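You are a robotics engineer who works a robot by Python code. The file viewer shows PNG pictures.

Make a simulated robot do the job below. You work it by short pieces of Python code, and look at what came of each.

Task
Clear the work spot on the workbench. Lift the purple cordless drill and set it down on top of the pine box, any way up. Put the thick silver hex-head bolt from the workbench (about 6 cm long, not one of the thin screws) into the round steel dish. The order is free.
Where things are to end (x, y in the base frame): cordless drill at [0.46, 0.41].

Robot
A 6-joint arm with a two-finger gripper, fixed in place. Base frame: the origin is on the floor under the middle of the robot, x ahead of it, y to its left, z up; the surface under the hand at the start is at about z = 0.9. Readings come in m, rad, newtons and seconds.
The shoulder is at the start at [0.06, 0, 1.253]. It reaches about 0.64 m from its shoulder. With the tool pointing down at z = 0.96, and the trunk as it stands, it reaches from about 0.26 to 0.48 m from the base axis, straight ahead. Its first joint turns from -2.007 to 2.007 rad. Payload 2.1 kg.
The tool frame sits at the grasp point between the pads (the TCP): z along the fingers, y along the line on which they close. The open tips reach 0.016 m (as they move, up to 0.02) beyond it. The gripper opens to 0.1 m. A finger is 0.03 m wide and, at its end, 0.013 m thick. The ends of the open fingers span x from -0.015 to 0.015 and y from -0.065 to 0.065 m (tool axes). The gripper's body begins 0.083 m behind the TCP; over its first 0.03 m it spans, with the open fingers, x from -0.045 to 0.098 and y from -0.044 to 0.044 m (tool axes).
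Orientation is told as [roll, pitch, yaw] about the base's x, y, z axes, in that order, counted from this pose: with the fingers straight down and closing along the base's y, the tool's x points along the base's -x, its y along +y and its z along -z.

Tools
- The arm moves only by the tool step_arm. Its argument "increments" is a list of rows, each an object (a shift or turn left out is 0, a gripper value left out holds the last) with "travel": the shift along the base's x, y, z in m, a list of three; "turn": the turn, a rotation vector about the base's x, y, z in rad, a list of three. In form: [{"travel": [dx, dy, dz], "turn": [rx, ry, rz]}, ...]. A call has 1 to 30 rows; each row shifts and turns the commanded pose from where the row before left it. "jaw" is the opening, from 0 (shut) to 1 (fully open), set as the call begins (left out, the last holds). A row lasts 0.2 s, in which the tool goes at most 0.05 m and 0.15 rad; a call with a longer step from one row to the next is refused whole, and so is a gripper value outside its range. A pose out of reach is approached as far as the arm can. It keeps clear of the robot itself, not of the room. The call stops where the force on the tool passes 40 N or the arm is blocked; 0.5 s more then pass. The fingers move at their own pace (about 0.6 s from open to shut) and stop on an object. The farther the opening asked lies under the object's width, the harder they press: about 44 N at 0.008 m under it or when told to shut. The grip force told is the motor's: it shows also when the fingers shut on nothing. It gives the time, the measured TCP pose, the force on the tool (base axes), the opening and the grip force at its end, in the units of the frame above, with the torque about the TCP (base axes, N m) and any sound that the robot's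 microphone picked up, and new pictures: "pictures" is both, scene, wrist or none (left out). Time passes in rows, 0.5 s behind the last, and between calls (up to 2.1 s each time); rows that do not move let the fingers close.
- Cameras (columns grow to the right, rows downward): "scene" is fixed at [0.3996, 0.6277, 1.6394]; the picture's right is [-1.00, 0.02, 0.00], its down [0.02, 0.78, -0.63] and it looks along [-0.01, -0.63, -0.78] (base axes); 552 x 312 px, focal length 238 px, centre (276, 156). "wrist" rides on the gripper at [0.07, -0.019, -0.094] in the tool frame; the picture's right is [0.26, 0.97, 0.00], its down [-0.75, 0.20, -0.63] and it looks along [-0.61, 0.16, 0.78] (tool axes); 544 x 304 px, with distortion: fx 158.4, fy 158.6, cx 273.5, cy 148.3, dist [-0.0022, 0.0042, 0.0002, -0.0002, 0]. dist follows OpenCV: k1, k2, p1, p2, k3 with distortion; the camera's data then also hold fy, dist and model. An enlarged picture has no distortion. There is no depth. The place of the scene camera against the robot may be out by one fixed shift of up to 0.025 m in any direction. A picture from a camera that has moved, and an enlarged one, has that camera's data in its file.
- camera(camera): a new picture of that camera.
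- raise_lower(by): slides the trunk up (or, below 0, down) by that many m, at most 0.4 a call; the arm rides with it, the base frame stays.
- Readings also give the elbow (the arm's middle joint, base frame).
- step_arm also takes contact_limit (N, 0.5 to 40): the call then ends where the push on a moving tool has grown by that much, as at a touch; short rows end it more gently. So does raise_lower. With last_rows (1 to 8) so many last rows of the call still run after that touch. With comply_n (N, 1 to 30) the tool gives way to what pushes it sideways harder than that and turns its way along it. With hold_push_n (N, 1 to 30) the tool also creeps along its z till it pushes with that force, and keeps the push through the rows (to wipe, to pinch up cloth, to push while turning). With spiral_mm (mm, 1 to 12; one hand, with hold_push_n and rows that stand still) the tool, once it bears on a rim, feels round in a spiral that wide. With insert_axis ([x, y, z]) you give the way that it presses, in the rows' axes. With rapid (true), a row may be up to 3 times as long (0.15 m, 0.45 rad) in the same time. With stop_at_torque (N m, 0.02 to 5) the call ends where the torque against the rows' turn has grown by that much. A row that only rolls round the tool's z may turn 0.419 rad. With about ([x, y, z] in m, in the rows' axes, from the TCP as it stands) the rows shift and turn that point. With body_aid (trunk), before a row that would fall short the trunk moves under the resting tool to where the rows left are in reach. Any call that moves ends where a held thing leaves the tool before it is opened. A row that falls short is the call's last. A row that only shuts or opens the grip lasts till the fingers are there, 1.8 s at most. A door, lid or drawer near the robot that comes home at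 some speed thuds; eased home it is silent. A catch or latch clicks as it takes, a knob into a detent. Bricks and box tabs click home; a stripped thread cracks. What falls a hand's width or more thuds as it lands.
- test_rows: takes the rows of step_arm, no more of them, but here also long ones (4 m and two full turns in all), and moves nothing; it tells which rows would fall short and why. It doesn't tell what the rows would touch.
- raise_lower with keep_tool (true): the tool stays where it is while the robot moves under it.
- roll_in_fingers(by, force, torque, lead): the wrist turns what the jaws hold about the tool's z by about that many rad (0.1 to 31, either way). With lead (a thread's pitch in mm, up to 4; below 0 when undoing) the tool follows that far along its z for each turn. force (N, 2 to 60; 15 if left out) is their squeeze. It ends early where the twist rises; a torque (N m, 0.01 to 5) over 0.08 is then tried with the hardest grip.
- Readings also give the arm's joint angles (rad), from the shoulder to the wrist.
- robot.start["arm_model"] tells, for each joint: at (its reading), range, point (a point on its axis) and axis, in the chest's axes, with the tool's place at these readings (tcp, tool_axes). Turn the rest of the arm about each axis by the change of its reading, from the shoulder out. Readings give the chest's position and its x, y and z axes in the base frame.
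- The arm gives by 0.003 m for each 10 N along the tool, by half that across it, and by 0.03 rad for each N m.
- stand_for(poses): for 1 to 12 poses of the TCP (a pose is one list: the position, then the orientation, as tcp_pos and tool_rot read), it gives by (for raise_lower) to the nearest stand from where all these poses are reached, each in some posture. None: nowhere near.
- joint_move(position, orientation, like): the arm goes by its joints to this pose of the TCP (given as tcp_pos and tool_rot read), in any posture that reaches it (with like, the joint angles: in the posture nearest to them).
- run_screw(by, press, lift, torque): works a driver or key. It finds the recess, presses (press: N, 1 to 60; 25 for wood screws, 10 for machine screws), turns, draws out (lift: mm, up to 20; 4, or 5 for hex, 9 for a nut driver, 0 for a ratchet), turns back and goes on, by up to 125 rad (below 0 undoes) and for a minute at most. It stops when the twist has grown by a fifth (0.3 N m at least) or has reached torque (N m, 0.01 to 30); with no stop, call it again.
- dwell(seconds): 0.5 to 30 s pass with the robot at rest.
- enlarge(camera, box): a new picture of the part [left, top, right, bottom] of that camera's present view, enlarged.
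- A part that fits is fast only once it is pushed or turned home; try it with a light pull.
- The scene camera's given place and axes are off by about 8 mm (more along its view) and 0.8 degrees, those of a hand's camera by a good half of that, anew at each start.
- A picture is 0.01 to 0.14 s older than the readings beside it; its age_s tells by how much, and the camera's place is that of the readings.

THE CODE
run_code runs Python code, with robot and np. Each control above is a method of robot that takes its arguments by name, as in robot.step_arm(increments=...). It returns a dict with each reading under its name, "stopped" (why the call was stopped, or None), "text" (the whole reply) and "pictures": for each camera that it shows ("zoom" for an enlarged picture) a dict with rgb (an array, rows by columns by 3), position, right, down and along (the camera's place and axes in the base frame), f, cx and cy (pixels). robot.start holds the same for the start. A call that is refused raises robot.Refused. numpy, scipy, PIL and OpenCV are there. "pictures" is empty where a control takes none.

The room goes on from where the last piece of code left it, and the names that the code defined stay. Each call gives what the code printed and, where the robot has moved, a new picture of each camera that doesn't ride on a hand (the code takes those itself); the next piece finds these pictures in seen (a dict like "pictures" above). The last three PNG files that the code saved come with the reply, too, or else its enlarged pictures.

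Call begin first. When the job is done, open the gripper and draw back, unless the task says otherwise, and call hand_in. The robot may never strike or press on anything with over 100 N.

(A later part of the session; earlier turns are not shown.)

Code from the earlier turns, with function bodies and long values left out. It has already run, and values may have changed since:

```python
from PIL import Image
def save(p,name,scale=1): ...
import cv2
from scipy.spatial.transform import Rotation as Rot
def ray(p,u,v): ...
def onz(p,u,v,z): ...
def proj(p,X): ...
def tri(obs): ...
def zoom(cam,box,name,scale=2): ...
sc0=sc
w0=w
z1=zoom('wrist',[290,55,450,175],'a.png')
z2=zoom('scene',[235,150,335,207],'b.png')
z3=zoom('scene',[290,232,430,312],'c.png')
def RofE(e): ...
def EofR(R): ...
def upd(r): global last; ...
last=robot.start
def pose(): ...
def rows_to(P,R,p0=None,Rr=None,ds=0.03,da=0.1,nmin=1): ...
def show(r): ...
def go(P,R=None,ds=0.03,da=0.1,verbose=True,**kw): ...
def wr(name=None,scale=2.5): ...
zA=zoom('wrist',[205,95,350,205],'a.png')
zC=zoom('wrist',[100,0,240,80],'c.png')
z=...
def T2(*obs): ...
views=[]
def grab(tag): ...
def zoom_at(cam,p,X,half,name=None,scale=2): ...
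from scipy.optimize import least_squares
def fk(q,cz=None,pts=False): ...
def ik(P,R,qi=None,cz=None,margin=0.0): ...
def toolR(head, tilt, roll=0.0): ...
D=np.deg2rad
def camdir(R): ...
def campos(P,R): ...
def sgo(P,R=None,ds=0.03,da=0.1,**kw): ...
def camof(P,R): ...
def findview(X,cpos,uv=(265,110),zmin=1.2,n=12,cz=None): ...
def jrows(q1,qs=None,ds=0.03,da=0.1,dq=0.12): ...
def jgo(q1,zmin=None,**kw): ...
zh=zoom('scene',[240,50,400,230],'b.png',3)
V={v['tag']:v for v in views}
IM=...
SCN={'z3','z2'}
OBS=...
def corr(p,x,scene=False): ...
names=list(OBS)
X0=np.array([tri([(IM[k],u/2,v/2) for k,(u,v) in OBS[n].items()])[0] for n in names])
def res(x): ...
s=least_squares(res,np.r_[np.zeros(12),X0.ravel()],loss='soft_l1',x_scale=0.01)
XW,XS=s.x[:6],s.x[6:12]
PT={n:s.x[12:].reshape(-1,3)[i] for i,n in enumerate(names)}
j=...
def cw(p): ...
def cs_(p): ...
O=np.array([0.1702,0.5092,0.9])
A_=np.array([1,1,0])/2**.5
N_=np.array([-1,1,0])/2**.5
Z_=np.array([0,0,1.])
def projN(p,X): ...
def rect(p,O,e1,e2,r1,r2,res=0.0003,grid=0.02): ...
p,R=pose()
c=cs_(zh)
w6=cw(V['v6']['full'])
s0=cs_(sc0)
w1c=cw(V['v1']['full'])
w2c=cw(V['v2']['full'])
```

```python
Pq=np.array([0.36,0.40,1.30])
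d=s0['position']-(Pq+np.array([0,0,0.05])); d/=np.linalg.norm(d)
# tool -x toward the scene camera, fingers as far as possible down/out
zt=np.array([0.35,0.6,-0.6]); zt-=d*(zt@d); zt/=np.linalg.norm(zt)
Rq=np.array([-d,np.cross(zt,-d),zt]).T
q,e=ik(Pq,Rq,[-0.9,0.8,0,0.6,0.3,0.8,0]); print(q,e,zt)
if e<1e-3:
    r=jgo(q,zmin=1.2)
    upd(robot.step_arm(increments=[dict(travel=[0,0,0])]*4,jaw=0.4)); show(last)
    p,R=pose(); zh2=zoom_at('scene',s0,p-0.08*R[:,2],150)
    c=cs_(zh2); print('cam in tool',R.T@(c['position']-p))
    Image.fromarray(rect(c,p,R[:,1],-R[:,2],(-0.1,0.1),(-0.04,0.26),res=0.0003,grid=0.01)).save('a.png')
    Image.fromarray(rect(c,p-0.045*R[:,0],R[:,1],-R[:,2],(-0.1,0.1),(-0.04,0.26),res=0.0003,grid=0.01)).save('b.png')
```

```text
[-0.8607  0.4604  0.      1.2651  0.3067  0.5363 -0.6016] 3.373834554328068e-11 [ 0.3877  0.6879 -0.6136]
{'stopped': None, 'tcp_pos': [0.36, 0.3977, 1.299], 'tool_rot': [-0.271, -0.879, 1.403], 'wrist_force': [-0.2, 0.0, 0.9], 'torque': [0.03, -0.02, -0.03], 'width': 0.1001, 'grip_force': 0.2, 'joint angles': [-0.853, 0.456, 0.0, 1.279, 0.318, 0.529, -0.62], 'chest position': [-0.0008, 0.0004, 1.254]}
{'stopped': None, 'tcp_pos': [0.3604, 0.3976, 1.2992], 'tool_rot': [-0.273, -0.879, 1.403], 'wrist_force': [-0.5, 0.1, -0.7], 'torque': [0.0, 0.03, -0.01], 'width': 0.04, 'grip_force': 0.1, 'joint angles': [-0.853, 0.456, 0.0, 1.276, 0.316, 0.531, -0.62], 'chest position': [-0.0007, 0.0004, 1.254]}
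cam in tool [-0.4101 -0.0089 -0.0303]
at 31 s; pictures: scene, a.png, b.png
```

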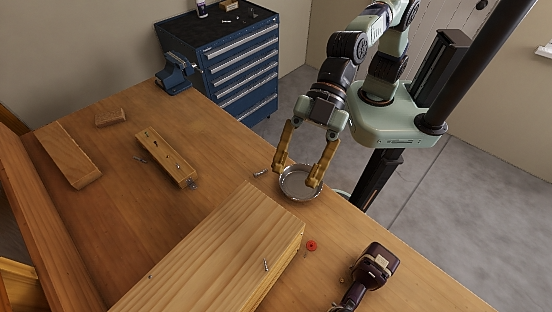

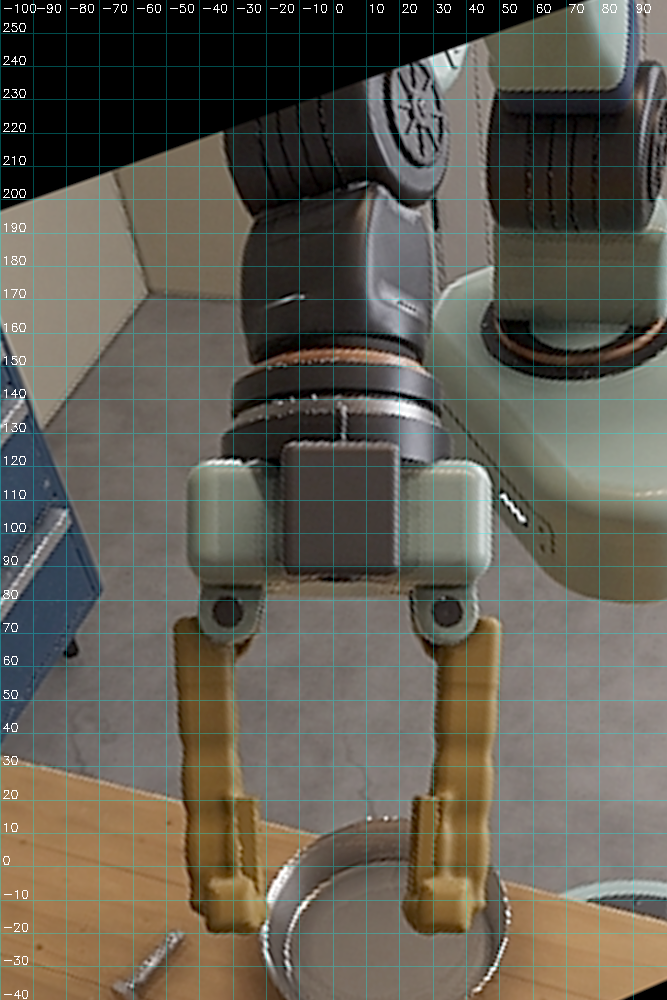

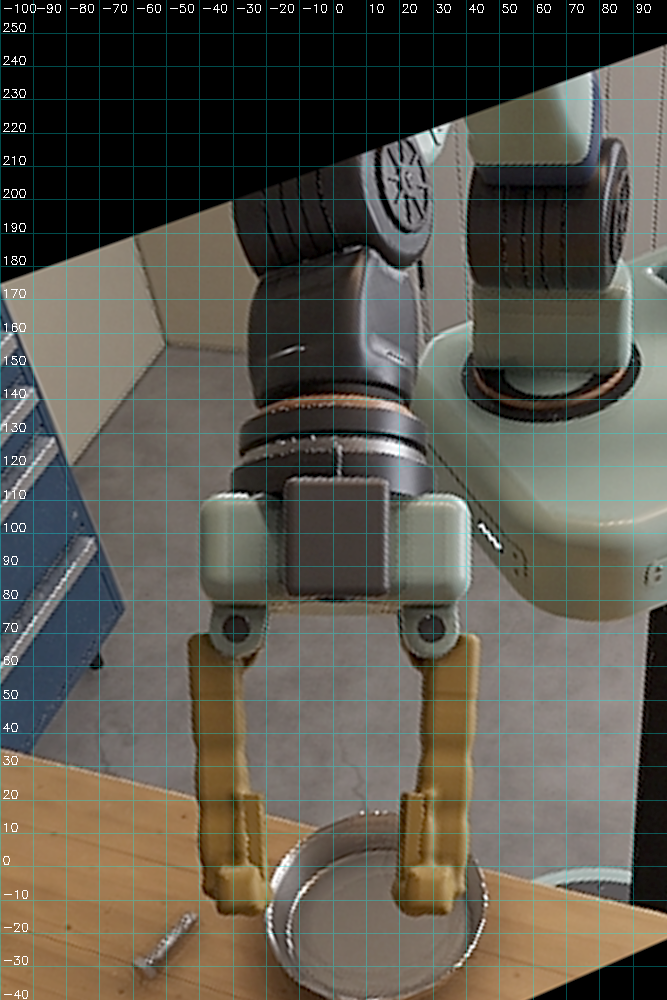

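```python
def boxpts(x,y,z,s=0.004):
    g=[np.linspace(a,b,max(2,int(np.ceil((b-a)/s))+1)) for a,b in (x,y,z)]
    P=np.stack(np.meshgrid(*g,indexing='ij'),-1)
    m=np.zeros(P.shape[:3],bool);m[0]=m[-1]=m[:,0]=m[:,-1]=m[:,:,0]=m[:,:,-1]=True
    return P[m]
def cylpts(r,z0,z1):
    t=np.linspace(0,2*np.pi,28,endpoint=False)
    return np.array([[r*np.cos(a),r*np.sin(a),z] for a in t for z in np.linspace(z0,z1,int((z1-z0)/0.008)+2)])
def handpts(w):
    H={}
    H['body']=np.r_[boxpts((-0.023,0.023),(-0.044,0.044),(-0.12,-0.083)),boxpts((-0.016,0.016),(-0.04,0.04),(-0.083,-0.066))[:0]]
    H['back']=boxpts((-0.045,-0.022),(-0.017,0.017),(-0.118,-0.083))
    H['cam']=np.r_[boxpts((0.055,0.098),(-0.044,0.002),(-0.125,-0.085),0.006),boxpts((0.02,0.06),(-0.02,0.0),(-0.13,-0.105),0.006)]
    H['wrist']=np.r_[cylpts(0.036,-0.145,-0.12),cylpts(0.035,-0.20,-0.145),cylpts(0.042,-0.25,-0.195)]
    F=[]
    ang=np.arcsin((w-0.045)/2/0.075)
    for sg in (1,-1):
        f=np.r_[boxpts((-0.012,0.012),(0.0225,0.043),(-0.02,0.012),0.003),boxpts((-0.015,0.015),(0.0225,0.038),(0.003,0.019),0.003),boxpts((-0.012,0.012),(0.028,0.048),(-0.075,-0.02),0.003)]
        yz=f[:,1:]-[0.031,-0.075];c,s=np.cos(ang),np.sin(ang)
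        f[:,1]=0.031+c*yz[:,0]+s*yz[:,1];f[:,2]=-0.075-s*yz[:,0]+c*yz[:,1]
        f=np.r_[f,boxpts((-0.017,0.017),(0.021,0.041),(-0.083,-0.065))]
        f[:,1]*=sg;F.append(f)
    H['fingers']=np.concatenate(F)
    return H
def sdbox(P,lo,hi):
    c=(np.array(lo)+hi)/2;h=(np.array(hi)-lo)/2;q=np.abs(P-c)-h
    return np.linalg.norm(np.maximum(q,0),axis=1)+np.minimum(q.max(1),0)
def sdcyl(P,a,r,z0,z1):
    q=np.c_[np.hypot(P[:,0]-a,P[:,1])-r,np.abs(P[:,2]-(z0+z1)/2)-(z1-z0)/2]
    return np.linalg.norm(np.maximum(q,0),axis=1)+np.minimum(q.max(1),0)
MD=np.array([A_,N_,Z_]).T
BL=np.array([0.3259,0.4094,0.9]);BN=np.array([0.4774-0.3259,0.2842-0.4094,0]);BW=np.linalg.norm(BN);BN/=BW;BA=np.array([-BN[1],BN[0],0]);MB=np.array([BA,BN,Z_]).T
def drill_sd(Pd):
    return dict(batt=np.minimum(sdbox(Pd,[-0.078,-0.037,0],[-0.02,0.037,0.127]),sdbox(Pd,[-0.047,-0.014,0],[-0.025,0.014,0.131])),
      foot=np.minimum(sdbox(Pd,[-0.02,-0.034,0],[0.001,0.034,0.12]),sdbox(Pd,[0,-0.024,0.01],[0.01,0.024,0.095])),
      trig=sdbox(Pd,[0.07,-0.008,0.07],[0.097,0.008,0.098]),
      rev=sdbox(Pd,[0.1,-0.033,0.066],[0.11,0.028,0.084]),
      motor=np.minimum(sdcyl(Pd,0.135,0.032,0,0.15),sdcyl(Pd,0.135,0.024,0.15,0.24)))
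def clear(P,R,H):
    out={}
    for k,pts in H.items():
        W=P+pts@R.T;Pd=(W-O)@MD
        sd=drill_sd(Pd);sd['bench']=Pd[:,2];sd['box']=sdbox((W-BL)@MB,[0,0,0],[0.45,BW,0.189])
        for j,v in sd.items(): out[k+'-'+j]=v.min()
    return out
def hz(a): return 0.046+(a-0.018)*0.16
def graspT(th,ph,a,dep=0.0):
    sl=np.arctan(0.16); h=np.array([np.cos(sl),0,np.sin(sl)]);u=np.array([-np.sin(sl),0,np.cos(sl)]);n=np.array([0,1.,0])
    z=np.sin(th)*h+np.cos(th)*(np.sin(ph)*n-np.cos(ph)*u); y=-(np.cos(ph)*n+np.sin(ph)*u); x=np.cross(y,z)
    R=MD@np.array([x,y,z]).T
    P=O+MD@np.array([a,0,hz(a)])-dep*R[:,2]
    return P,R
H=handpts(0.06)
SH=np.array([0.061,0.0])
resl=[]
for th in range(10,45,3):
  for ph in range(10,65,5):
    for a in (0.04,0.045,0.05,0.055):
        P,R=graspT(D(th),D(ph),a,0.003)
        reach=np.linalg.norm((P-0.22*R[:,2])[:2]-SH)
        if reach>0.421: continue
        c=clear(P,R,H);k=min(c,key=c.get); resl.append((c[k],k,th,ph,a,reach,np.degrees(np.arccos(-R[2,2]))))
resl.sort(reverse=True)
print(R[:,0]@A_)
for r_ in resl[:25]: print('%.4f %s th%d ph%d a%.3f reach%.3f tilt%.0f'%r_)
```

```text
0.6682937299513536
0.0012 fingers-foot th19 ph55 a0.055 reach0.416 tilt61
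0.0006 fingers-bench th19 ph60 a0.055 reach0.416 tilt65
0.0004 fingers-foot th22 ph60 a0.055 reach0.407 tilt67
-0.0004 fingers-foot th19 ph60 a0.050 reach0.411 tilt65
-0.0006 body-foot th19 ph50 a0.055 reach0.417 tilt57
-0.0010 fingers-foot th16 ph60 a0.045 reach0.416 tilt64
-0.0017 fingers-foot th25 ph60 a0.055 reach0.398 tilt68
-0.0020 body-foot th19 ph45 a0.055 reach0.419 tilt53
-0.0021 fingers-foot th22 ph55 a0.055 reach0.407 tilt62
-0.0023 fingers-foot th19 ph55 a0.050 reach0.411 tilt61
-0.0025 fingers-foot th22 ph60 a0.050 reach0.402 tilt67
-0.0026 fingers-foot th16 ph60 a0.040 reach0.411 tilt64
-0.0027 fingers-foot th16 ph55 a0.045 reach0.416 tilt60
-0.0030 fingers-foot th22 ph50 a0.055 reach0.408 tilt58
-0.0036 fingers-foot th19 ph45 a0.050 reach0.414 tilt53
-0.0036 fingers-foot th19 ph60 a0.045 reach0.406 tilt65
-0.0037 fingers-foot th19 ph50 a0.050 reach0.412 tilt57
-0.0039 fingers-foot th16 ph50 a0.045 reach0.417 tilt55
-0.0040 fingers-foot th28 ph60 a0.055 reach0.390 tilt69
-0.0043 fingers-foot th16 ph45 a0.045 reach0.419 tilt51
-0.0045 fingers-foot th25 ph60 a0.050 reach0.393 tilt68
-0.0046 back-batt th22 ph45 a0.055 reach0.410 tilt54
-0.0049 fingers-foot th25 ph55 a0.055 reach0.399 tilt63
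-0.0049 fingers-foot th19 ph60 a0.040 reach0.402 tilt65
-0.0052 fingers-foot th25 ph50 a0.055 reach0.400 tilt59
at 31 s; pictures: none, as the robot has not moved
```

```python
for th,ph,a in [(19,55,0.055),(19,45,0.055),(17,50,0.05)]:
    P,R=graspT(D(th),D(ph),a,0.003)
    for b in (0,0.04,0.08):
        c=clear(P-b*R[:,2],R,H); print(th,ph,a,b,{k:round(v*1000) for k,v in sorted(c.items(),key=lambda t:t[1])[:8]})
print('chest',onz(s0,372,146,1.09),onz(s0,345,105,1.09),onz(s0,432,146,1.09))
def seg(p):
    im=cv2.GaussianBlur(np.asarray(p['rgb']).astype(np.float32),(0,0),0.6)+1
    r,g,b=im[...,0],im[...,1],im[...,2]
    wood=(b/g<0.74)&(g/r>0.42)&(g/r<0.8)&(r>28)
    return (~wood).astype(np.uint8)
ims=[]
for k in ['v7b','v4','v5','v6','v7','z3']:
    m=seg(IM[k]); a=np.asarray(IM[k]['rgb']).astype(np.uint8).copy(); a=(255*(a/255.)**0.7).astype(np.uint8)
    e=cv2.morphologyEx(m,cv2.MORPH_GRADIENT,np.ones((2,2),np.uint8))>0; a[e]=[0,255,0]; ims.append(a[:304,:544])
Image.fromarray(np.vstack([np.hstack(ims[:2]),np.hstack(ims[2:4]),np.hstack(ims[4:6])])).resize((1632,1368)).save('a.png')
```

```text
19 55 0.055 0 {'fingers-foot': 1, 'fingers-bench': 1, 'body-foot': 2, 'fingers-trig': 8, 'back-batt': 8, 'body-batt': 11, 'back-foot': 11, 'fingers-batt': 19}
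19 55 0.055 0.04 {'fingers-foot': 5, 'fingers-trig': 15, 'cam-box': 20, 'fingers-bench': 21, 'fingers-batt': 21, 'body-batt': 32, 'body-box': 34, 'wrist-box': 34}
19 55 0.055 0.08 {'cam-box': -7, 'fingers-foot': 2, 'fingers-batt': 21, 'body-box': 32, 'wrist-box': 36, 'fingers-box': 40, 'fingers-bench': 40, 'fingers-trig': 44}
19 45 0.055 0 {'body-foot': -2, 'back-batt': -2, 'fingers-foot': -1, 'back-foot': 2, 'fingers-bench': 4, 'body-batt': 8, 'fingers-trig': 11, 'fingers-batt': 18}
19 45 0.055 0.04 {'fingers-foot': 3, 'fingers-batt': 15, 'fingers-trig': 15, 'body-batt': 24, 'back-batt': 25, 'fingers-bench': 29, 'body-foot': 32, 'back-foot': 33}
19 45 0.055 0.08 {'fingers-foot': 2, 'fingers-batt': 19, 'cam-box': 28, 'fingers-trig': 41, 'body-box': 43, 'wrist-box': 48, 'fingers-box': 51, 'fingers-bench': 53}
17 50 0.05 0 {'fingers-foot': -1, 'body-foot': 1, 'fingers-bench': 2, 'back-batt': 5, 'body-batt': 7, 'back-foot': 9, 'fingers-trig': 13, 'fingers-batt': 16}
17 50 0.05 0.04 {'fingers-foot': 2, 'fingers-batt': 17, 'fingers-trig': 19, 'fingers-bench': 24, 'body-batt': 30, 'cam-box': 31, 'back-batt': 34, 'body-foot': 37}
17 50 0.05 0.08 {'fingers-foot': 0, 'cam-box': 9, 'fingers-batt': 18, 'body-box': 36, 'wrist-box': 39, 'fingers-box': 44, 'fingers-trig': 45, 'fingers-bench': 47}
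chest [0.1016 0.1708 1.09  ] [ 0.1455 -0.0192  1.09  ] [-0.0794  0.1742  1.09  ]
at 31 s; pictures: a.png
```

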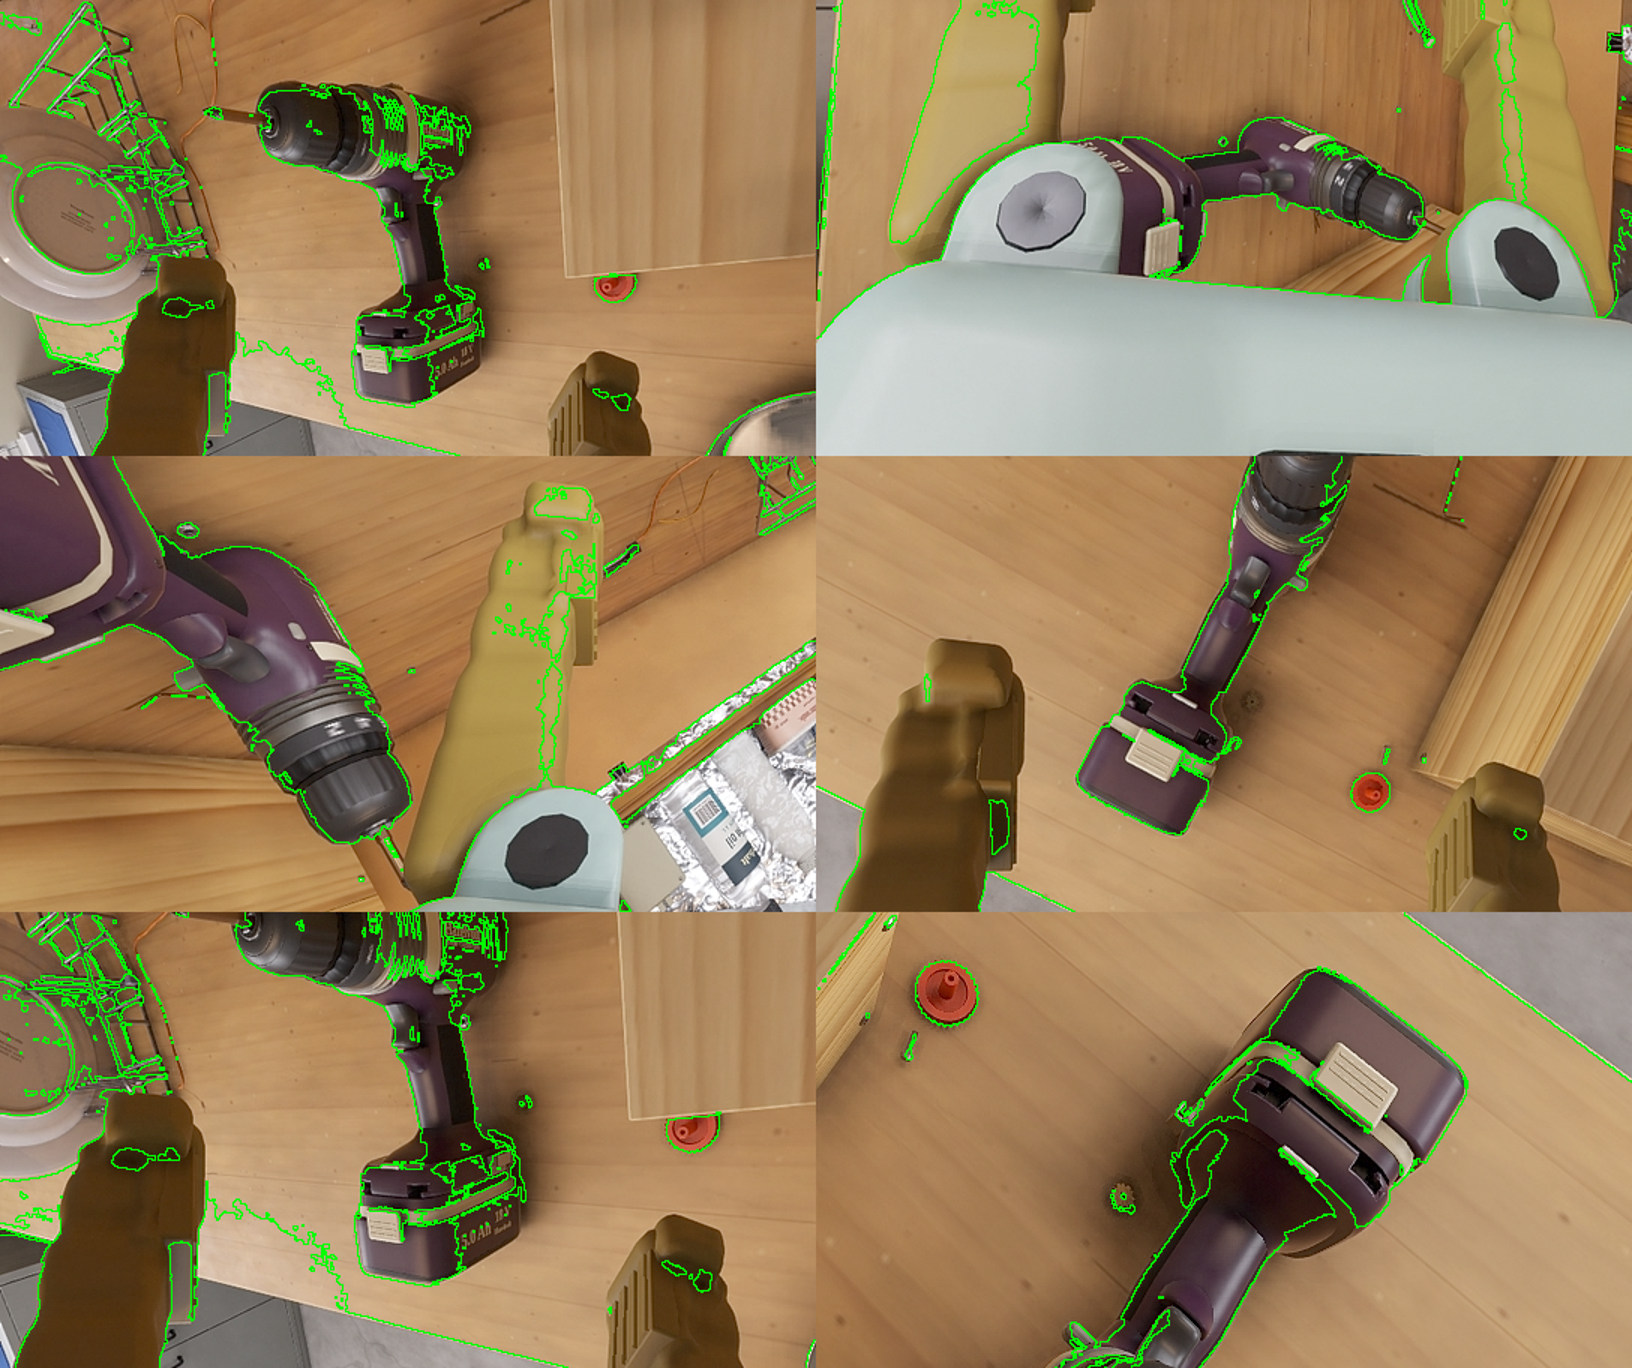

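```python
from scipy import ndimage as ndi
def segf(p):
    m=seg(p); m=cv2.morphologyEx(m,cv2.MORPH_CLOSE,cv2.getStructuringElement(cv2.MORPH_ELLIPSE,(9,9))); return ndi.binary_fill_holes(m).astype(np.float32)
CARV=[(cw(IM[k]),segf(IM[k])) for k in ['v7b','v4','v5','v6','v7','v2','zA','z1']]
def carve(X):
    cnt=np.zeros(X.shape[:-1])
    for c,m in CARV:
        uv=projN(c,X).astype(np.float32)-0.5
        cnt+=1-cv2.remap(m,uv[...,0],uv[...,1],cv2.INTER_LINEAR,borderValue=1)
    return cnt
def sections(As,name):
    tiles=[]
    for a in As:
        n=np.arange(-0.05,0.05,0.0004);z=np.arange(0.14,-0.0,-0.0004)
        X=O+a*A_+n[None,:,None]*N_+z[:,None,None]*Z_
        im=(255*np.clip(1-carve(X)/2.5,0,1)).astype(np.uint8); im=np.dstack([im]*3)
        for g in range(-40,50,10): x=int((g/1000+0.05)/0.0004); im[:,x]=[255,0,0] if g==0 else [0,120,255]
        for g in range(0,140,10): y=min(int((0.14-g/1000)/0.0004),im.shape[0]-1); im[y,:]=[255,0,0] if g%50==0 else [0,120,255]
        cv2.putText(im,'a=%d'%round(a*1000),(3,20),0,0.6,(0,255,0),2); tiles.append(im)
    Image.fromarray(np.vstack([np.hstack(tiles[i:i+6]) for i in range(0,len(tiles),6)])).save(name)
sections([-0.05,-0.015,-0.005,0,0.005,0.012,0.02,0.035,0.045,0.055,0.065,0.08],'a.png')
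```

```text
at 31 s; pictures: a.png
```

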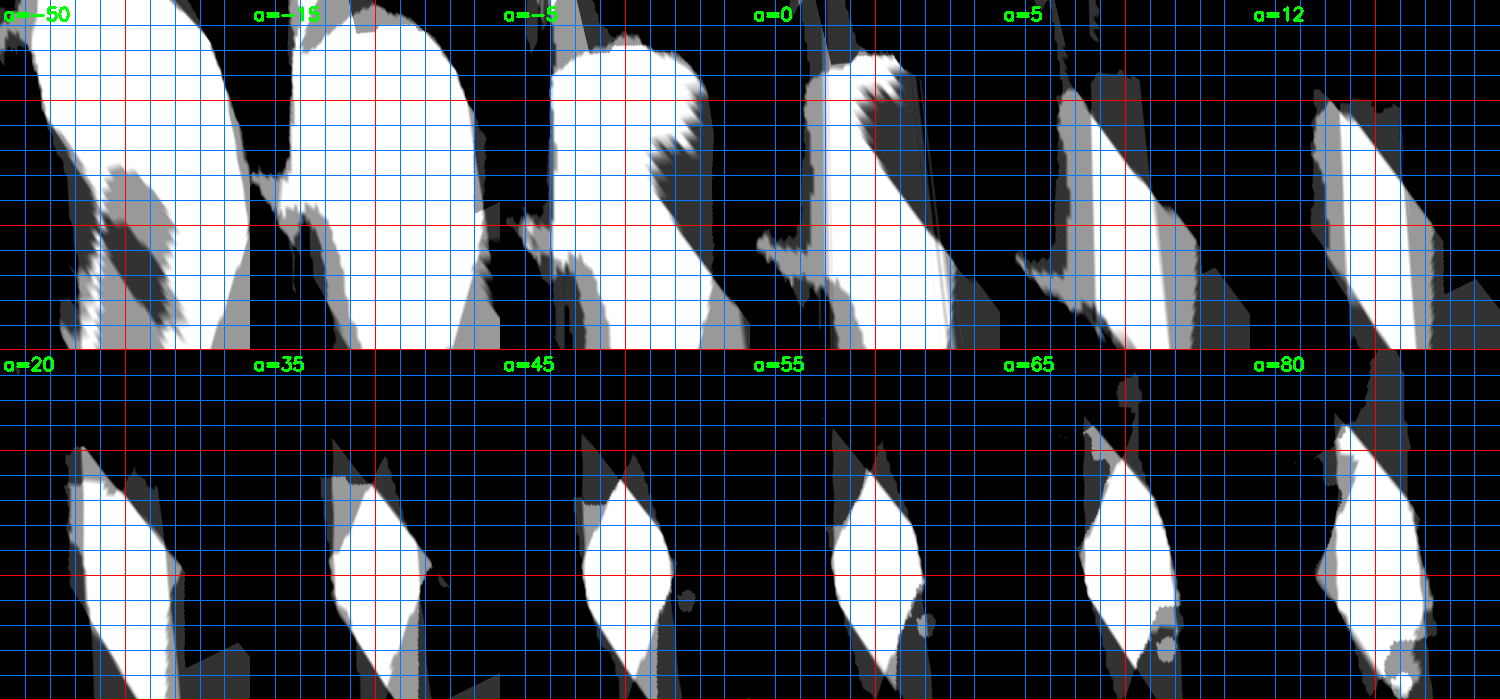

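```python
w0c=cw(w0)
for z_ in (1.15,1.10):
    print(z_,[onz(w0c,u/2.5,v/2.5,z_)[:2] for u,v in [(205,100),(400,150),(520,175),(585,140),(610,40)]])
r=jgo([-0.5,0.45,0,1.2,0,1.3,0],zmin=1.15)
Bc=np.array([0.447,0.135,0.907]); hb=np.arctan2(0.0293,0.0478)
r=upd(robot.raise_lower(by=-0.08)); show(r)
Rb=toolR(hb,D(0))
for zz in (1.05,0.92): print(ik(np.array([Bc[0],Bc[1],zz]),Rb))
r=sgo([0.43,0.125,1.03],Rb,jaw=0.6)
if r:
    v=grab('b1'); save(v['full'],'w.png',2); v['bolt']=zoom_at('wrist',cw(v['full']),Bc,50,'a.png')
```

```text
1.15 [array([ 0.1444, -0.0525]), array([0.1426, 0.0554]), array([0.138 , 0.1314]), array([0.1056, 0.172 ]), array([0.0517, 0.1806])]
1.1 [array([ 0.1612, -0.0987]), array([0.1591, 0.0275]), array([0.1537, 0.1163]), array([0.1158, 0.1639]), array([0.0529, 0.1739])]
{'stopped': None, 'tcp_pos': [0.3818, 0.1753, 1.2358], 'tool_rot': [0.002, -0.195, 0.502], 'wrist_force': [-0.6, -0.2, 0.1], 'torque': [-0.01, 0.01, -0.03], 'width': 0.04, 'grip_force': 0.0, 'joint angles': [-0.497, 0.445, 0.0, 1.208, 0.002, 1.293, -0.003], 'chest position': [-0.0007, 0.0001, 1.254]}
{'stopped': None, 'tcp_pos': [0.3824, 0.1771, 1.1554], 'tool_rot': [0.001, -0.193, 0.502], 'wrist_force': [0.4, 0.0, 0.1], 'torque': [0.04, -0.03, 0.0], 'width': 0.04, 'grip_force': 0.1, 'joint angles': [-0.499, 0.452, 0.0, 1.19, 0.0, 1.306, -0.002], 'chest position': [-0.0004, 0.0006, 1.1732]}
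(array([-0.3361,  1.0661,  0.    ,  0.5672, -0.0002,  1.5083, -0.2137]), 1.7680442469857662e-09)
(array([-0.336 ,  1.2665,  0.    ,  0.8032, -0.0003,  1.072 , -0.2137]), 5.793462217269845e-11)
{'stopped': None, 'tcp_pos': [0.431, 0.1264, 1.0306], 'tool_rot': [0.0, 0.003, 0.55], 'wrist_force': [-0.3, 0.5, 1.2], 'torque': [-0.05, -0.02, -0.02], 'width': 0.0597, 'grip_force': 0.0, 'joint angles': [-0.326, 0.909, 0.0, 0.974, -0.002, 1.26, -0.223], 'chest position': [-0.0005, 0.0008, 1.1732]}
at 37 s; pictures: scene, w.png, a.png
```

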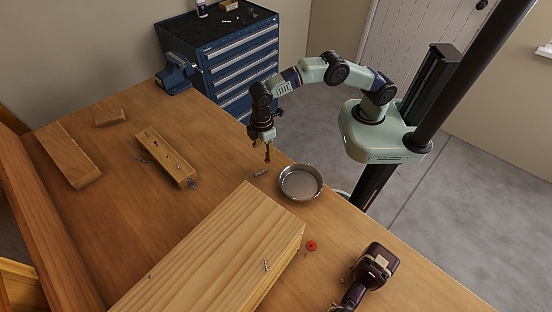

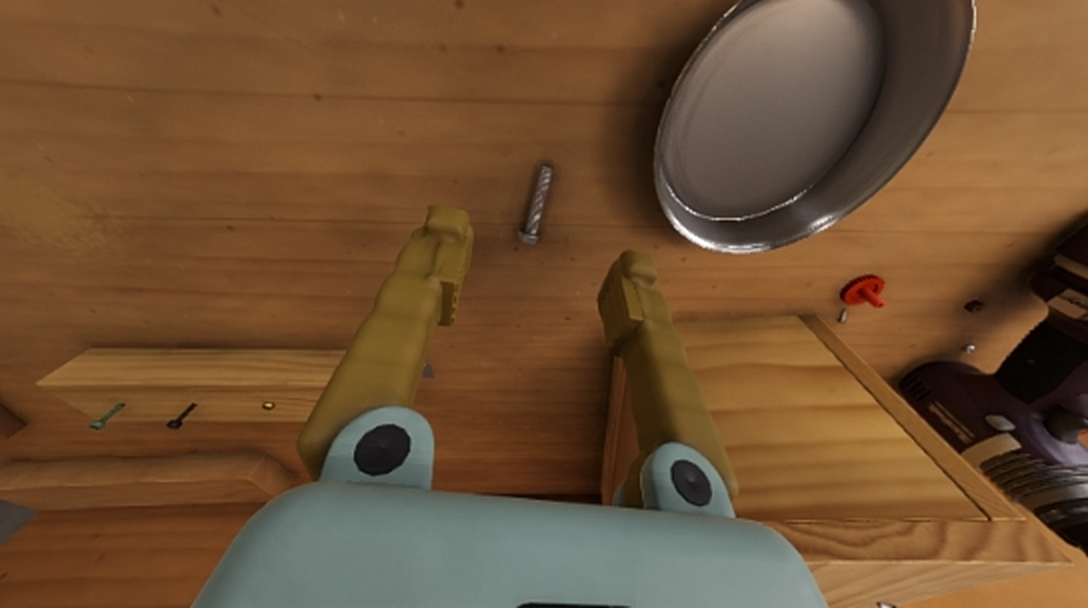

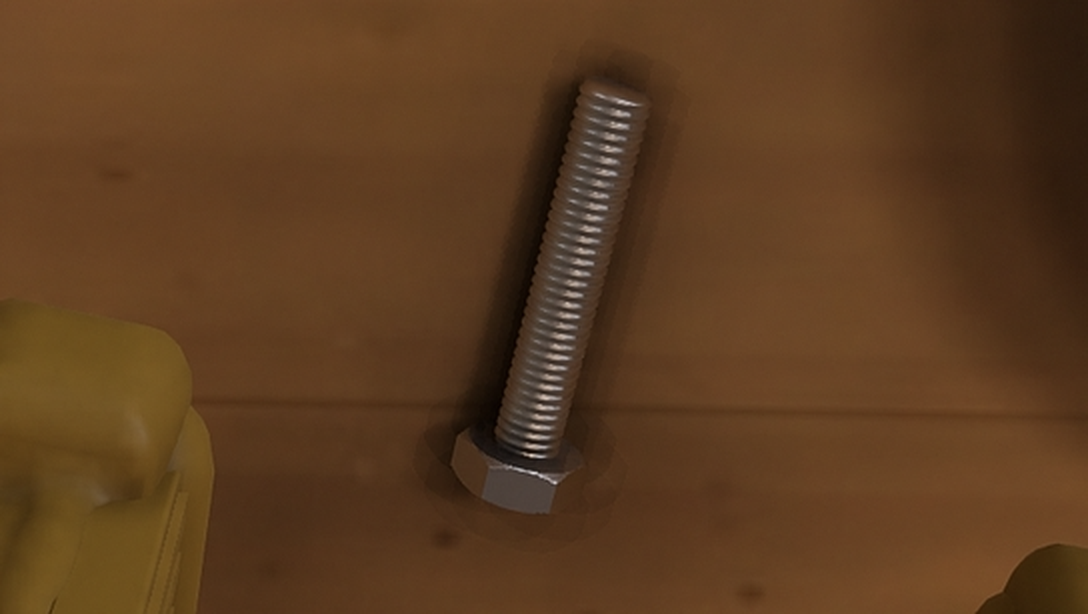

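```python
zb=cw(v['bolt'])
t_=onz(zb,616/2,88/2,0.906);h_=onz(zb,515/2,483/2,0.909);print(t_,h_,np.linalg.norm(t_-h_),np.degrees(np.arctan2(*(h_-t_)[1::-1])))
print(tri([(zb,616/2,88/2),(cw(zC),307/2,148/2),(cs_(z2),362/2,215/2)]))
zd=zoom('wrist',[424,100,544,290],'a.png'); v['drill']=zd
# dish rim fit
rim=[(cs_(z2),[(488,335),(520,235),(600,172),(725,146),(840,175),(935,260),(968,370),(940,460),(850,532),(745,551),(620,520),(520,430)]),
     (cw(zC),[(452,160),(480,42),(470,290),(540,415),(680,518),(780,536),(880,495),(942,345),(900,165),(820,62)])]
def fr(x):
    r=[]
    for c,pts in rim:
        for u,v_ in pts:
            X=onz(c,u/2,v_/2,x[2]); r.append(np.hypot(X[0]-x[0],X[1]-x[1])-x[3])
    return r
s=least_squares(fr,[0.31,0.17,0.94,0.07]);print(s.x,np.std(s.fun)); DISH=s.x
print('stem',proj(cw(v['full']),PT['stem'])*2,'sgear',proj(cw(v['full']),PT['sgear'])*2,proj(cw(v['full']),PT['nut'])*2)
```

```text
[0.4193 0.1202 0.906 ] [0.4675 0.1494 0.909 ] 0.05637516343395919 31.20344408504223
(array([0.4209, 0.1207, 0.9025]), [0.0009, 0.0006, 0.0007])
[0.3052 0.1944 0.9379 0.0753] 0.0008184013552434794
stem [877.9919 305.9164] sgear [970.3234 306.5517] [964.7157 347.6152]
at 37 s; pictures: a.png
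```

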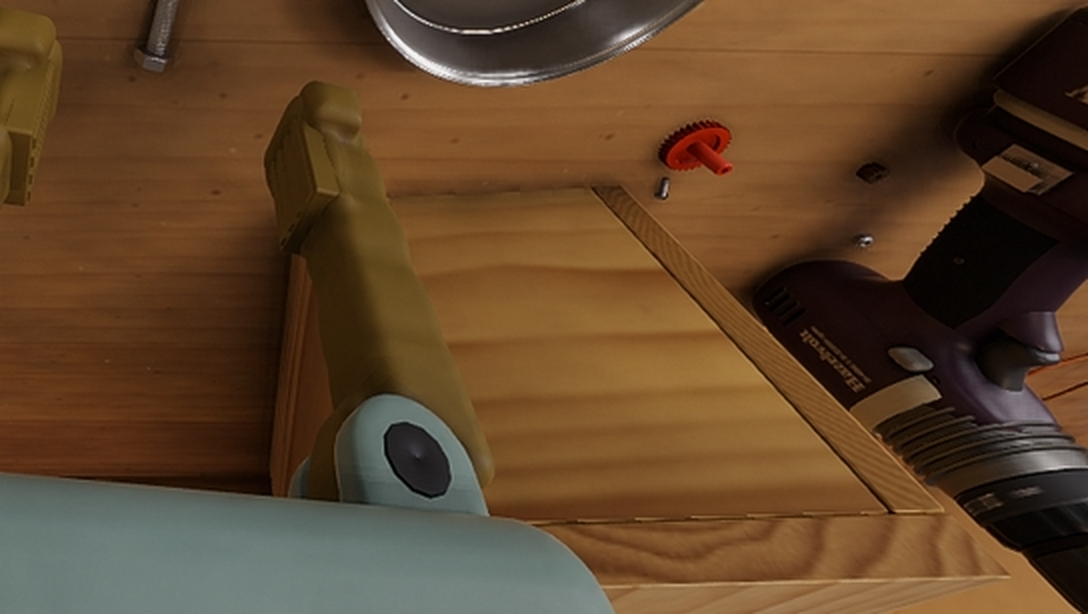

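```python
G=np.array([0.4460,0.1363,0.0]); Rb=toolR(D(31.2),0)
r=sgo([G[0],G[1],0.96],Rb,jaw=0.36)
r=sgo([G[0],G[1],0.93],Rb,ds=0.01)
p=wr(); zoom_at('wrist',cw(p),[G[0],G[1],0.91],90,'a.png')
r=go([G[0],G[1],0.915],Rb,ds=0.002,contact_limit=3)
print(r['text'])
```

```text
{'stopped': None, 'tcp_pos': [0.447, 0.1349, 0.9592], 'tool_rot': [0.0, 0.004, 0.54], 'wrist_force': [0.2, -0.8, 0.6], 'torque': [0.0, -0.01, -0.01], 'width': 0.036, 'grip_force': 0.1, 'joint angles': [-0.337, 1.164, 0.0, 0.815, -0.002, 1.168, -0.204], 'chest position': [-0.0003, 0.0008, 1.1732]}
{'stopped': None, 'tcp_pos': [0.4446, 0.1374, 0.9309], 'tool_rot': [0.002, -0.008, 0.542], 'wrist_force': [0.0, -1.1, 0.1], 'torque': [0.03, -0.01, 0.01], 'width': 0.036, 'grip_force': 0.0, 'joint angles': [-0.34, 1.215, 0.0, 0.857, 0.005, 1.063, -0.204], 'chest position': [-0.0003, 0.0007, 1.1732]}
{'stopped': "stopped in row 8: the force on the tool changed by as much as was asked; the commanded pose now lies on the row's line, as far along as the tool got", 'tcp_pos': [0.4452, 0.1358, 0.9201], 'tool_rot': [-0.002, -0.006, 0.547], 'wrist_force': [-0.5, 0.2, 0.1], 'torque': [0.01, 0.01, -0.02], 'width': 0.036, 'grip_force': 0.0, 'joint angles': [-0.339, 1.255, 0.0, 0.827, 0.0, 1.054, -0.208], 'chest position': [-0.0003, 0.0008, 1.1731]}
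time_s: 40.8
tcp_pos: [0.4452, 0.1358, 0.9201]
tool_rot: [-0.002, -0.006, 0.547]
wrist_force: [-0.5, 0.2, 0.1]
torque: [0.01, 0.01, -0.02]
width: 0.036
grip_force: 0.0
joint angles: [-0.339, 1.255, 0.0, 0.827, 0.0, 1.054, -0.208]
elbow: [0.2682, 0.0737, 1.2088]
joints allow a turn about the tool's z of: [3.142, -2.793]
trunk travel left (down, up): [-0.808, 0.182]
chest position: [-0.0003, 0.0008, 1.1731]
chest axes: [[1.0, 0.0, 0.0], [0.0, 1.0, -0.0002], [0.0, 0.0002, 1.0]]
stopped in row 8: the force on the tool changed by as much as was asked; the commanded pose now lies on the row's line, as far along as the tool got
at 41 s; pictures: scene, a.png
```

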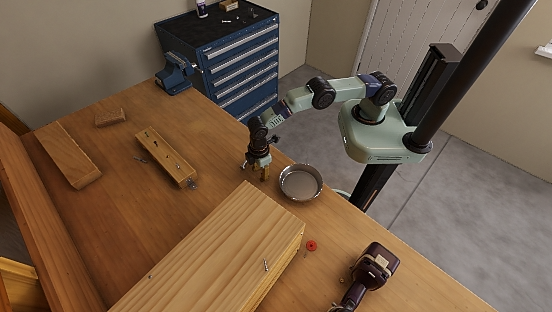

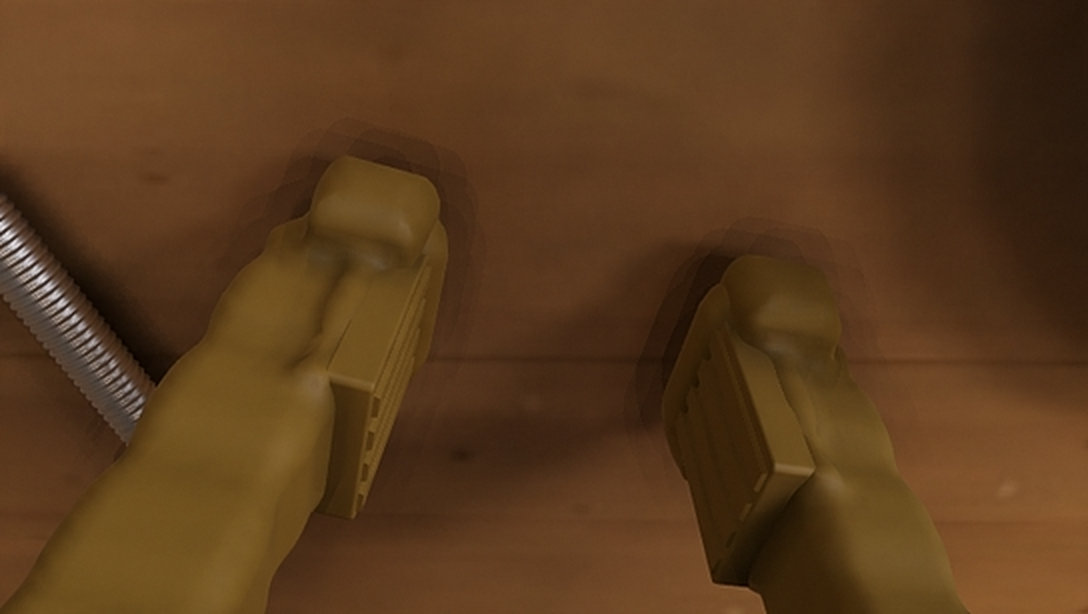

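```python
za=zoom('scene',[220,130,320,200],'b.png')
p,R=pose()
r=go([p[0],p[1],1.0],R,ds=0.01)
pw=wr('w.png',2)
zs=zoom('scene',[220,130,320,200],'c.png')
```

```text
{'stopped': None, 'tcp_pos': [0.4447, 0.1343, 1.0004], 'tool_rot': [-0.002, -0.006, 0.547], 'wrist_force': [0.2, -0.2, -0.7], 'torque': [0.02, 0.03, -0.02], 'width': 0.036, 'grip_force': 0.1, 'joint angles': [-0.337, 1.066, 0.0, 0.81, 0.0, 1.26, -0.209], 'chest position': [-0.0003, 0.0007, 1.1732]}
at 43 s; pictures: scene, b.png, w.png, c.png
```

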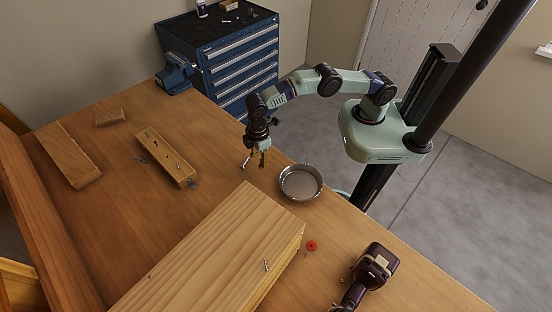

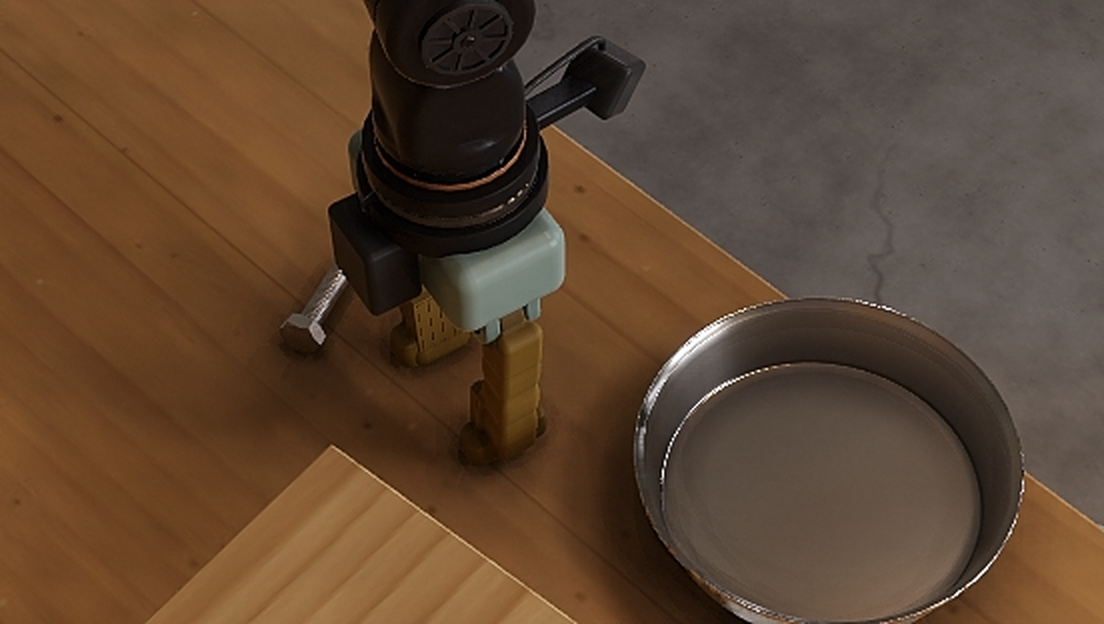

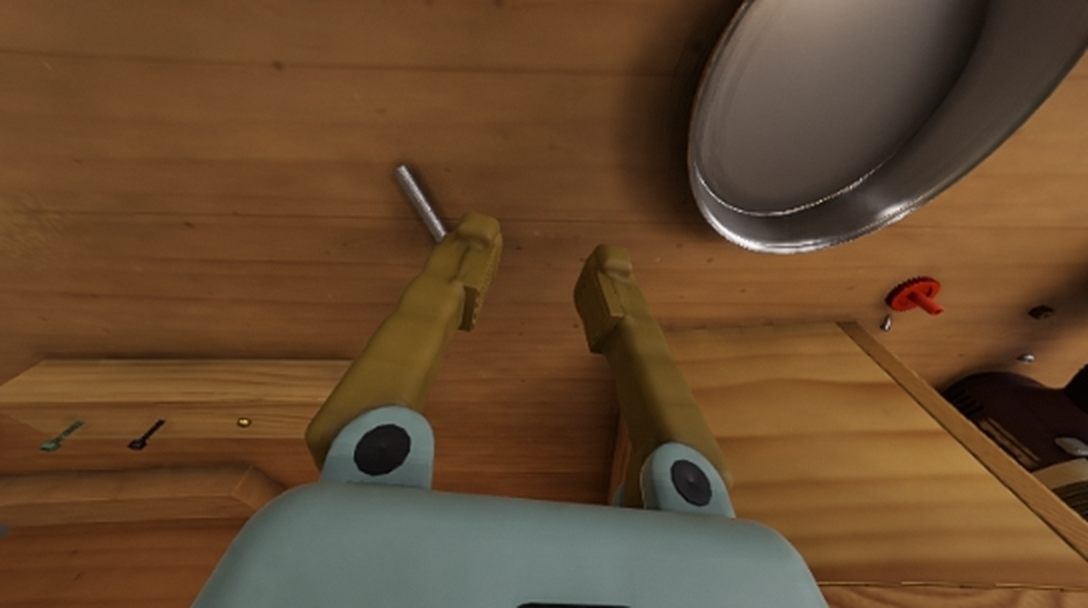

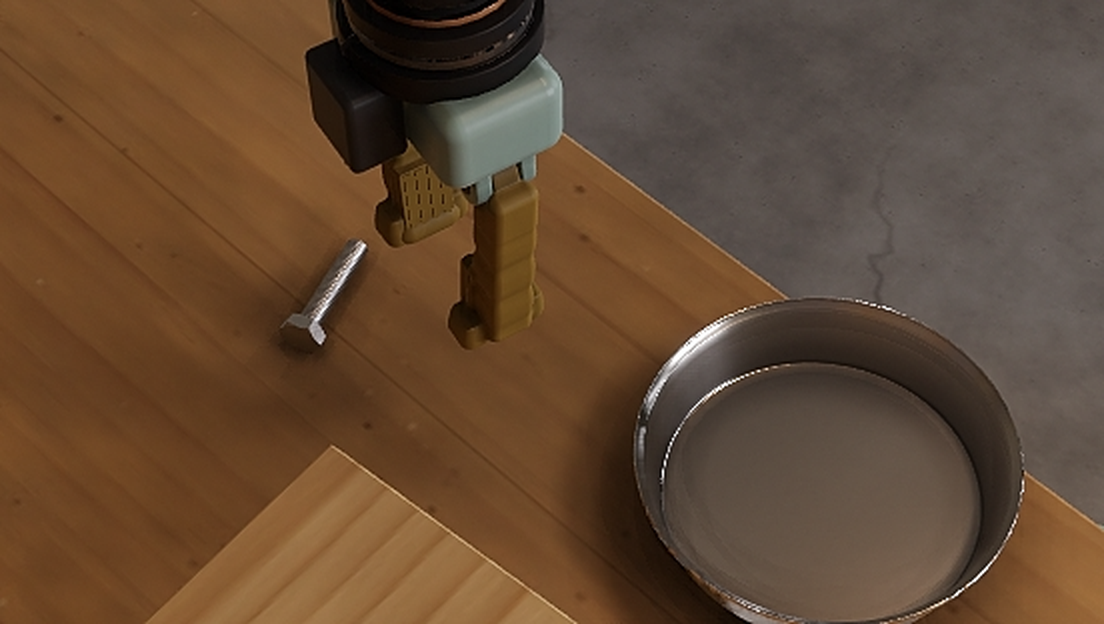

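```python
zs_=cs_(zs)
t_=onz(zs_,357/2,246/2,0.905);h_=onz(zs_,302/2,334/2,0.908);print(t_,h_,np.linalg.norm(t_-h_),np.degrees(np.arctan2(*(h_-t_)[1::-1])))
print('old by scene',onz(cs_(z2),362/2,215/2,0.905),onz(cs_(z2),218/2,280/2,0.908))
print('wrist tip',onz(cw(pw),401/2,168/2,0.906))
hb=np.arctan2(*(h_-t_)[1::-1]); Gc=t_+0.031*(h_-t_)/np.linalg.norm(h_-t_); print(Gc,np.linalg.norm(Gc[:2]-SH))
for tl in (0,5,10,15,20):
    R=toolR(hb,D(tl)); print(tl,np.linalg.norm((Gc-0.235*R[:,2])[:2]-SH))
```

```text
[0.4975 0.0643 0.905 ] [0.5178 0.113  0.908 ] 0.05287163453404553 67.45752922492179
old by scene [0.4216 0.1227 0.905 ] [0.4695 0.1503 0.908 ]
wrist tip [0.4938 0.0631 0.906 ]
[0.5094 0.0929 0.9068] 0.45791864941901694
0 0.45791864941901694
5 0.4467149260569069
10 0.4362631483469124
15 0.42666764974837085
20 0.41800737301166024
at 43 s; pictures: none, as the robot has not moved
```

```python
def boltR(hb,al=16,ac=3):
    R=toolR(hb,D(al)); ax=np.array([np.cos(hb),np.sin(hb),0])
    R2=Rot.from_rotvec(-ax*D(ac)).as_matrix()@R
    return R2
hb=D(66); Rb=boltR(hb); print(Rb[:,2])
t_=np.array([0.4945,0.0632,0.906]); u_=np.array([np.cos(hb),np.sin(hb),0])
Gp=t_+0.028*u_; Pg=Gp-0.016*Rb[:,2]; Pg[2]=0.923
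for dz in (0,0.05): print(ik(Pg+[0,0,dz],Rb),np.linalg.norm((Pg+[0,0,dz]-0.22*Rb[:,2])-[0.06,0,1.173]))
r=sgo(Pg+[0,0,0.05],Rb,ds=0.02,jaw=0.4)
pw=wr('w.png',2); zb=zoom_at('wrist',cw(pw),Gp,70,'a.png')
```

```text
[ 0.1581  0.2313 -0.9599]
(array([-0.0832,  1.2866,  0.    ,  0.7904,  0.2804,  0.902 , -1.2326]), 2.566783149022016e-11) 0.4118441179811228
(array([-0.0832,  1.1497,  0.    ,  0.8216,  0.2604,  1.0039, -1.198 ]), 2.1229473788786018e-08) 0.41016381186043105
{'stopped': None, 'tcp_pos': [0.504, 0.0869, 0.9734], 'tool_rot': [-0.055, -0.27, 1.168], 'wrist_force': [0.1, 0.3, -0.6], 'torque': [-0.01, 0.02, -0.01], 'width': 0.0401, 'grip_force': 0.0, 'joint angles': [-0.091, 1.178, 0.0, 0.759, 0.244, 1.04, -1.178], 'chest position': [-0.0002, 0.0006, 1.1732]}
at 45 s; pictures: scene, w.png, a.png
```

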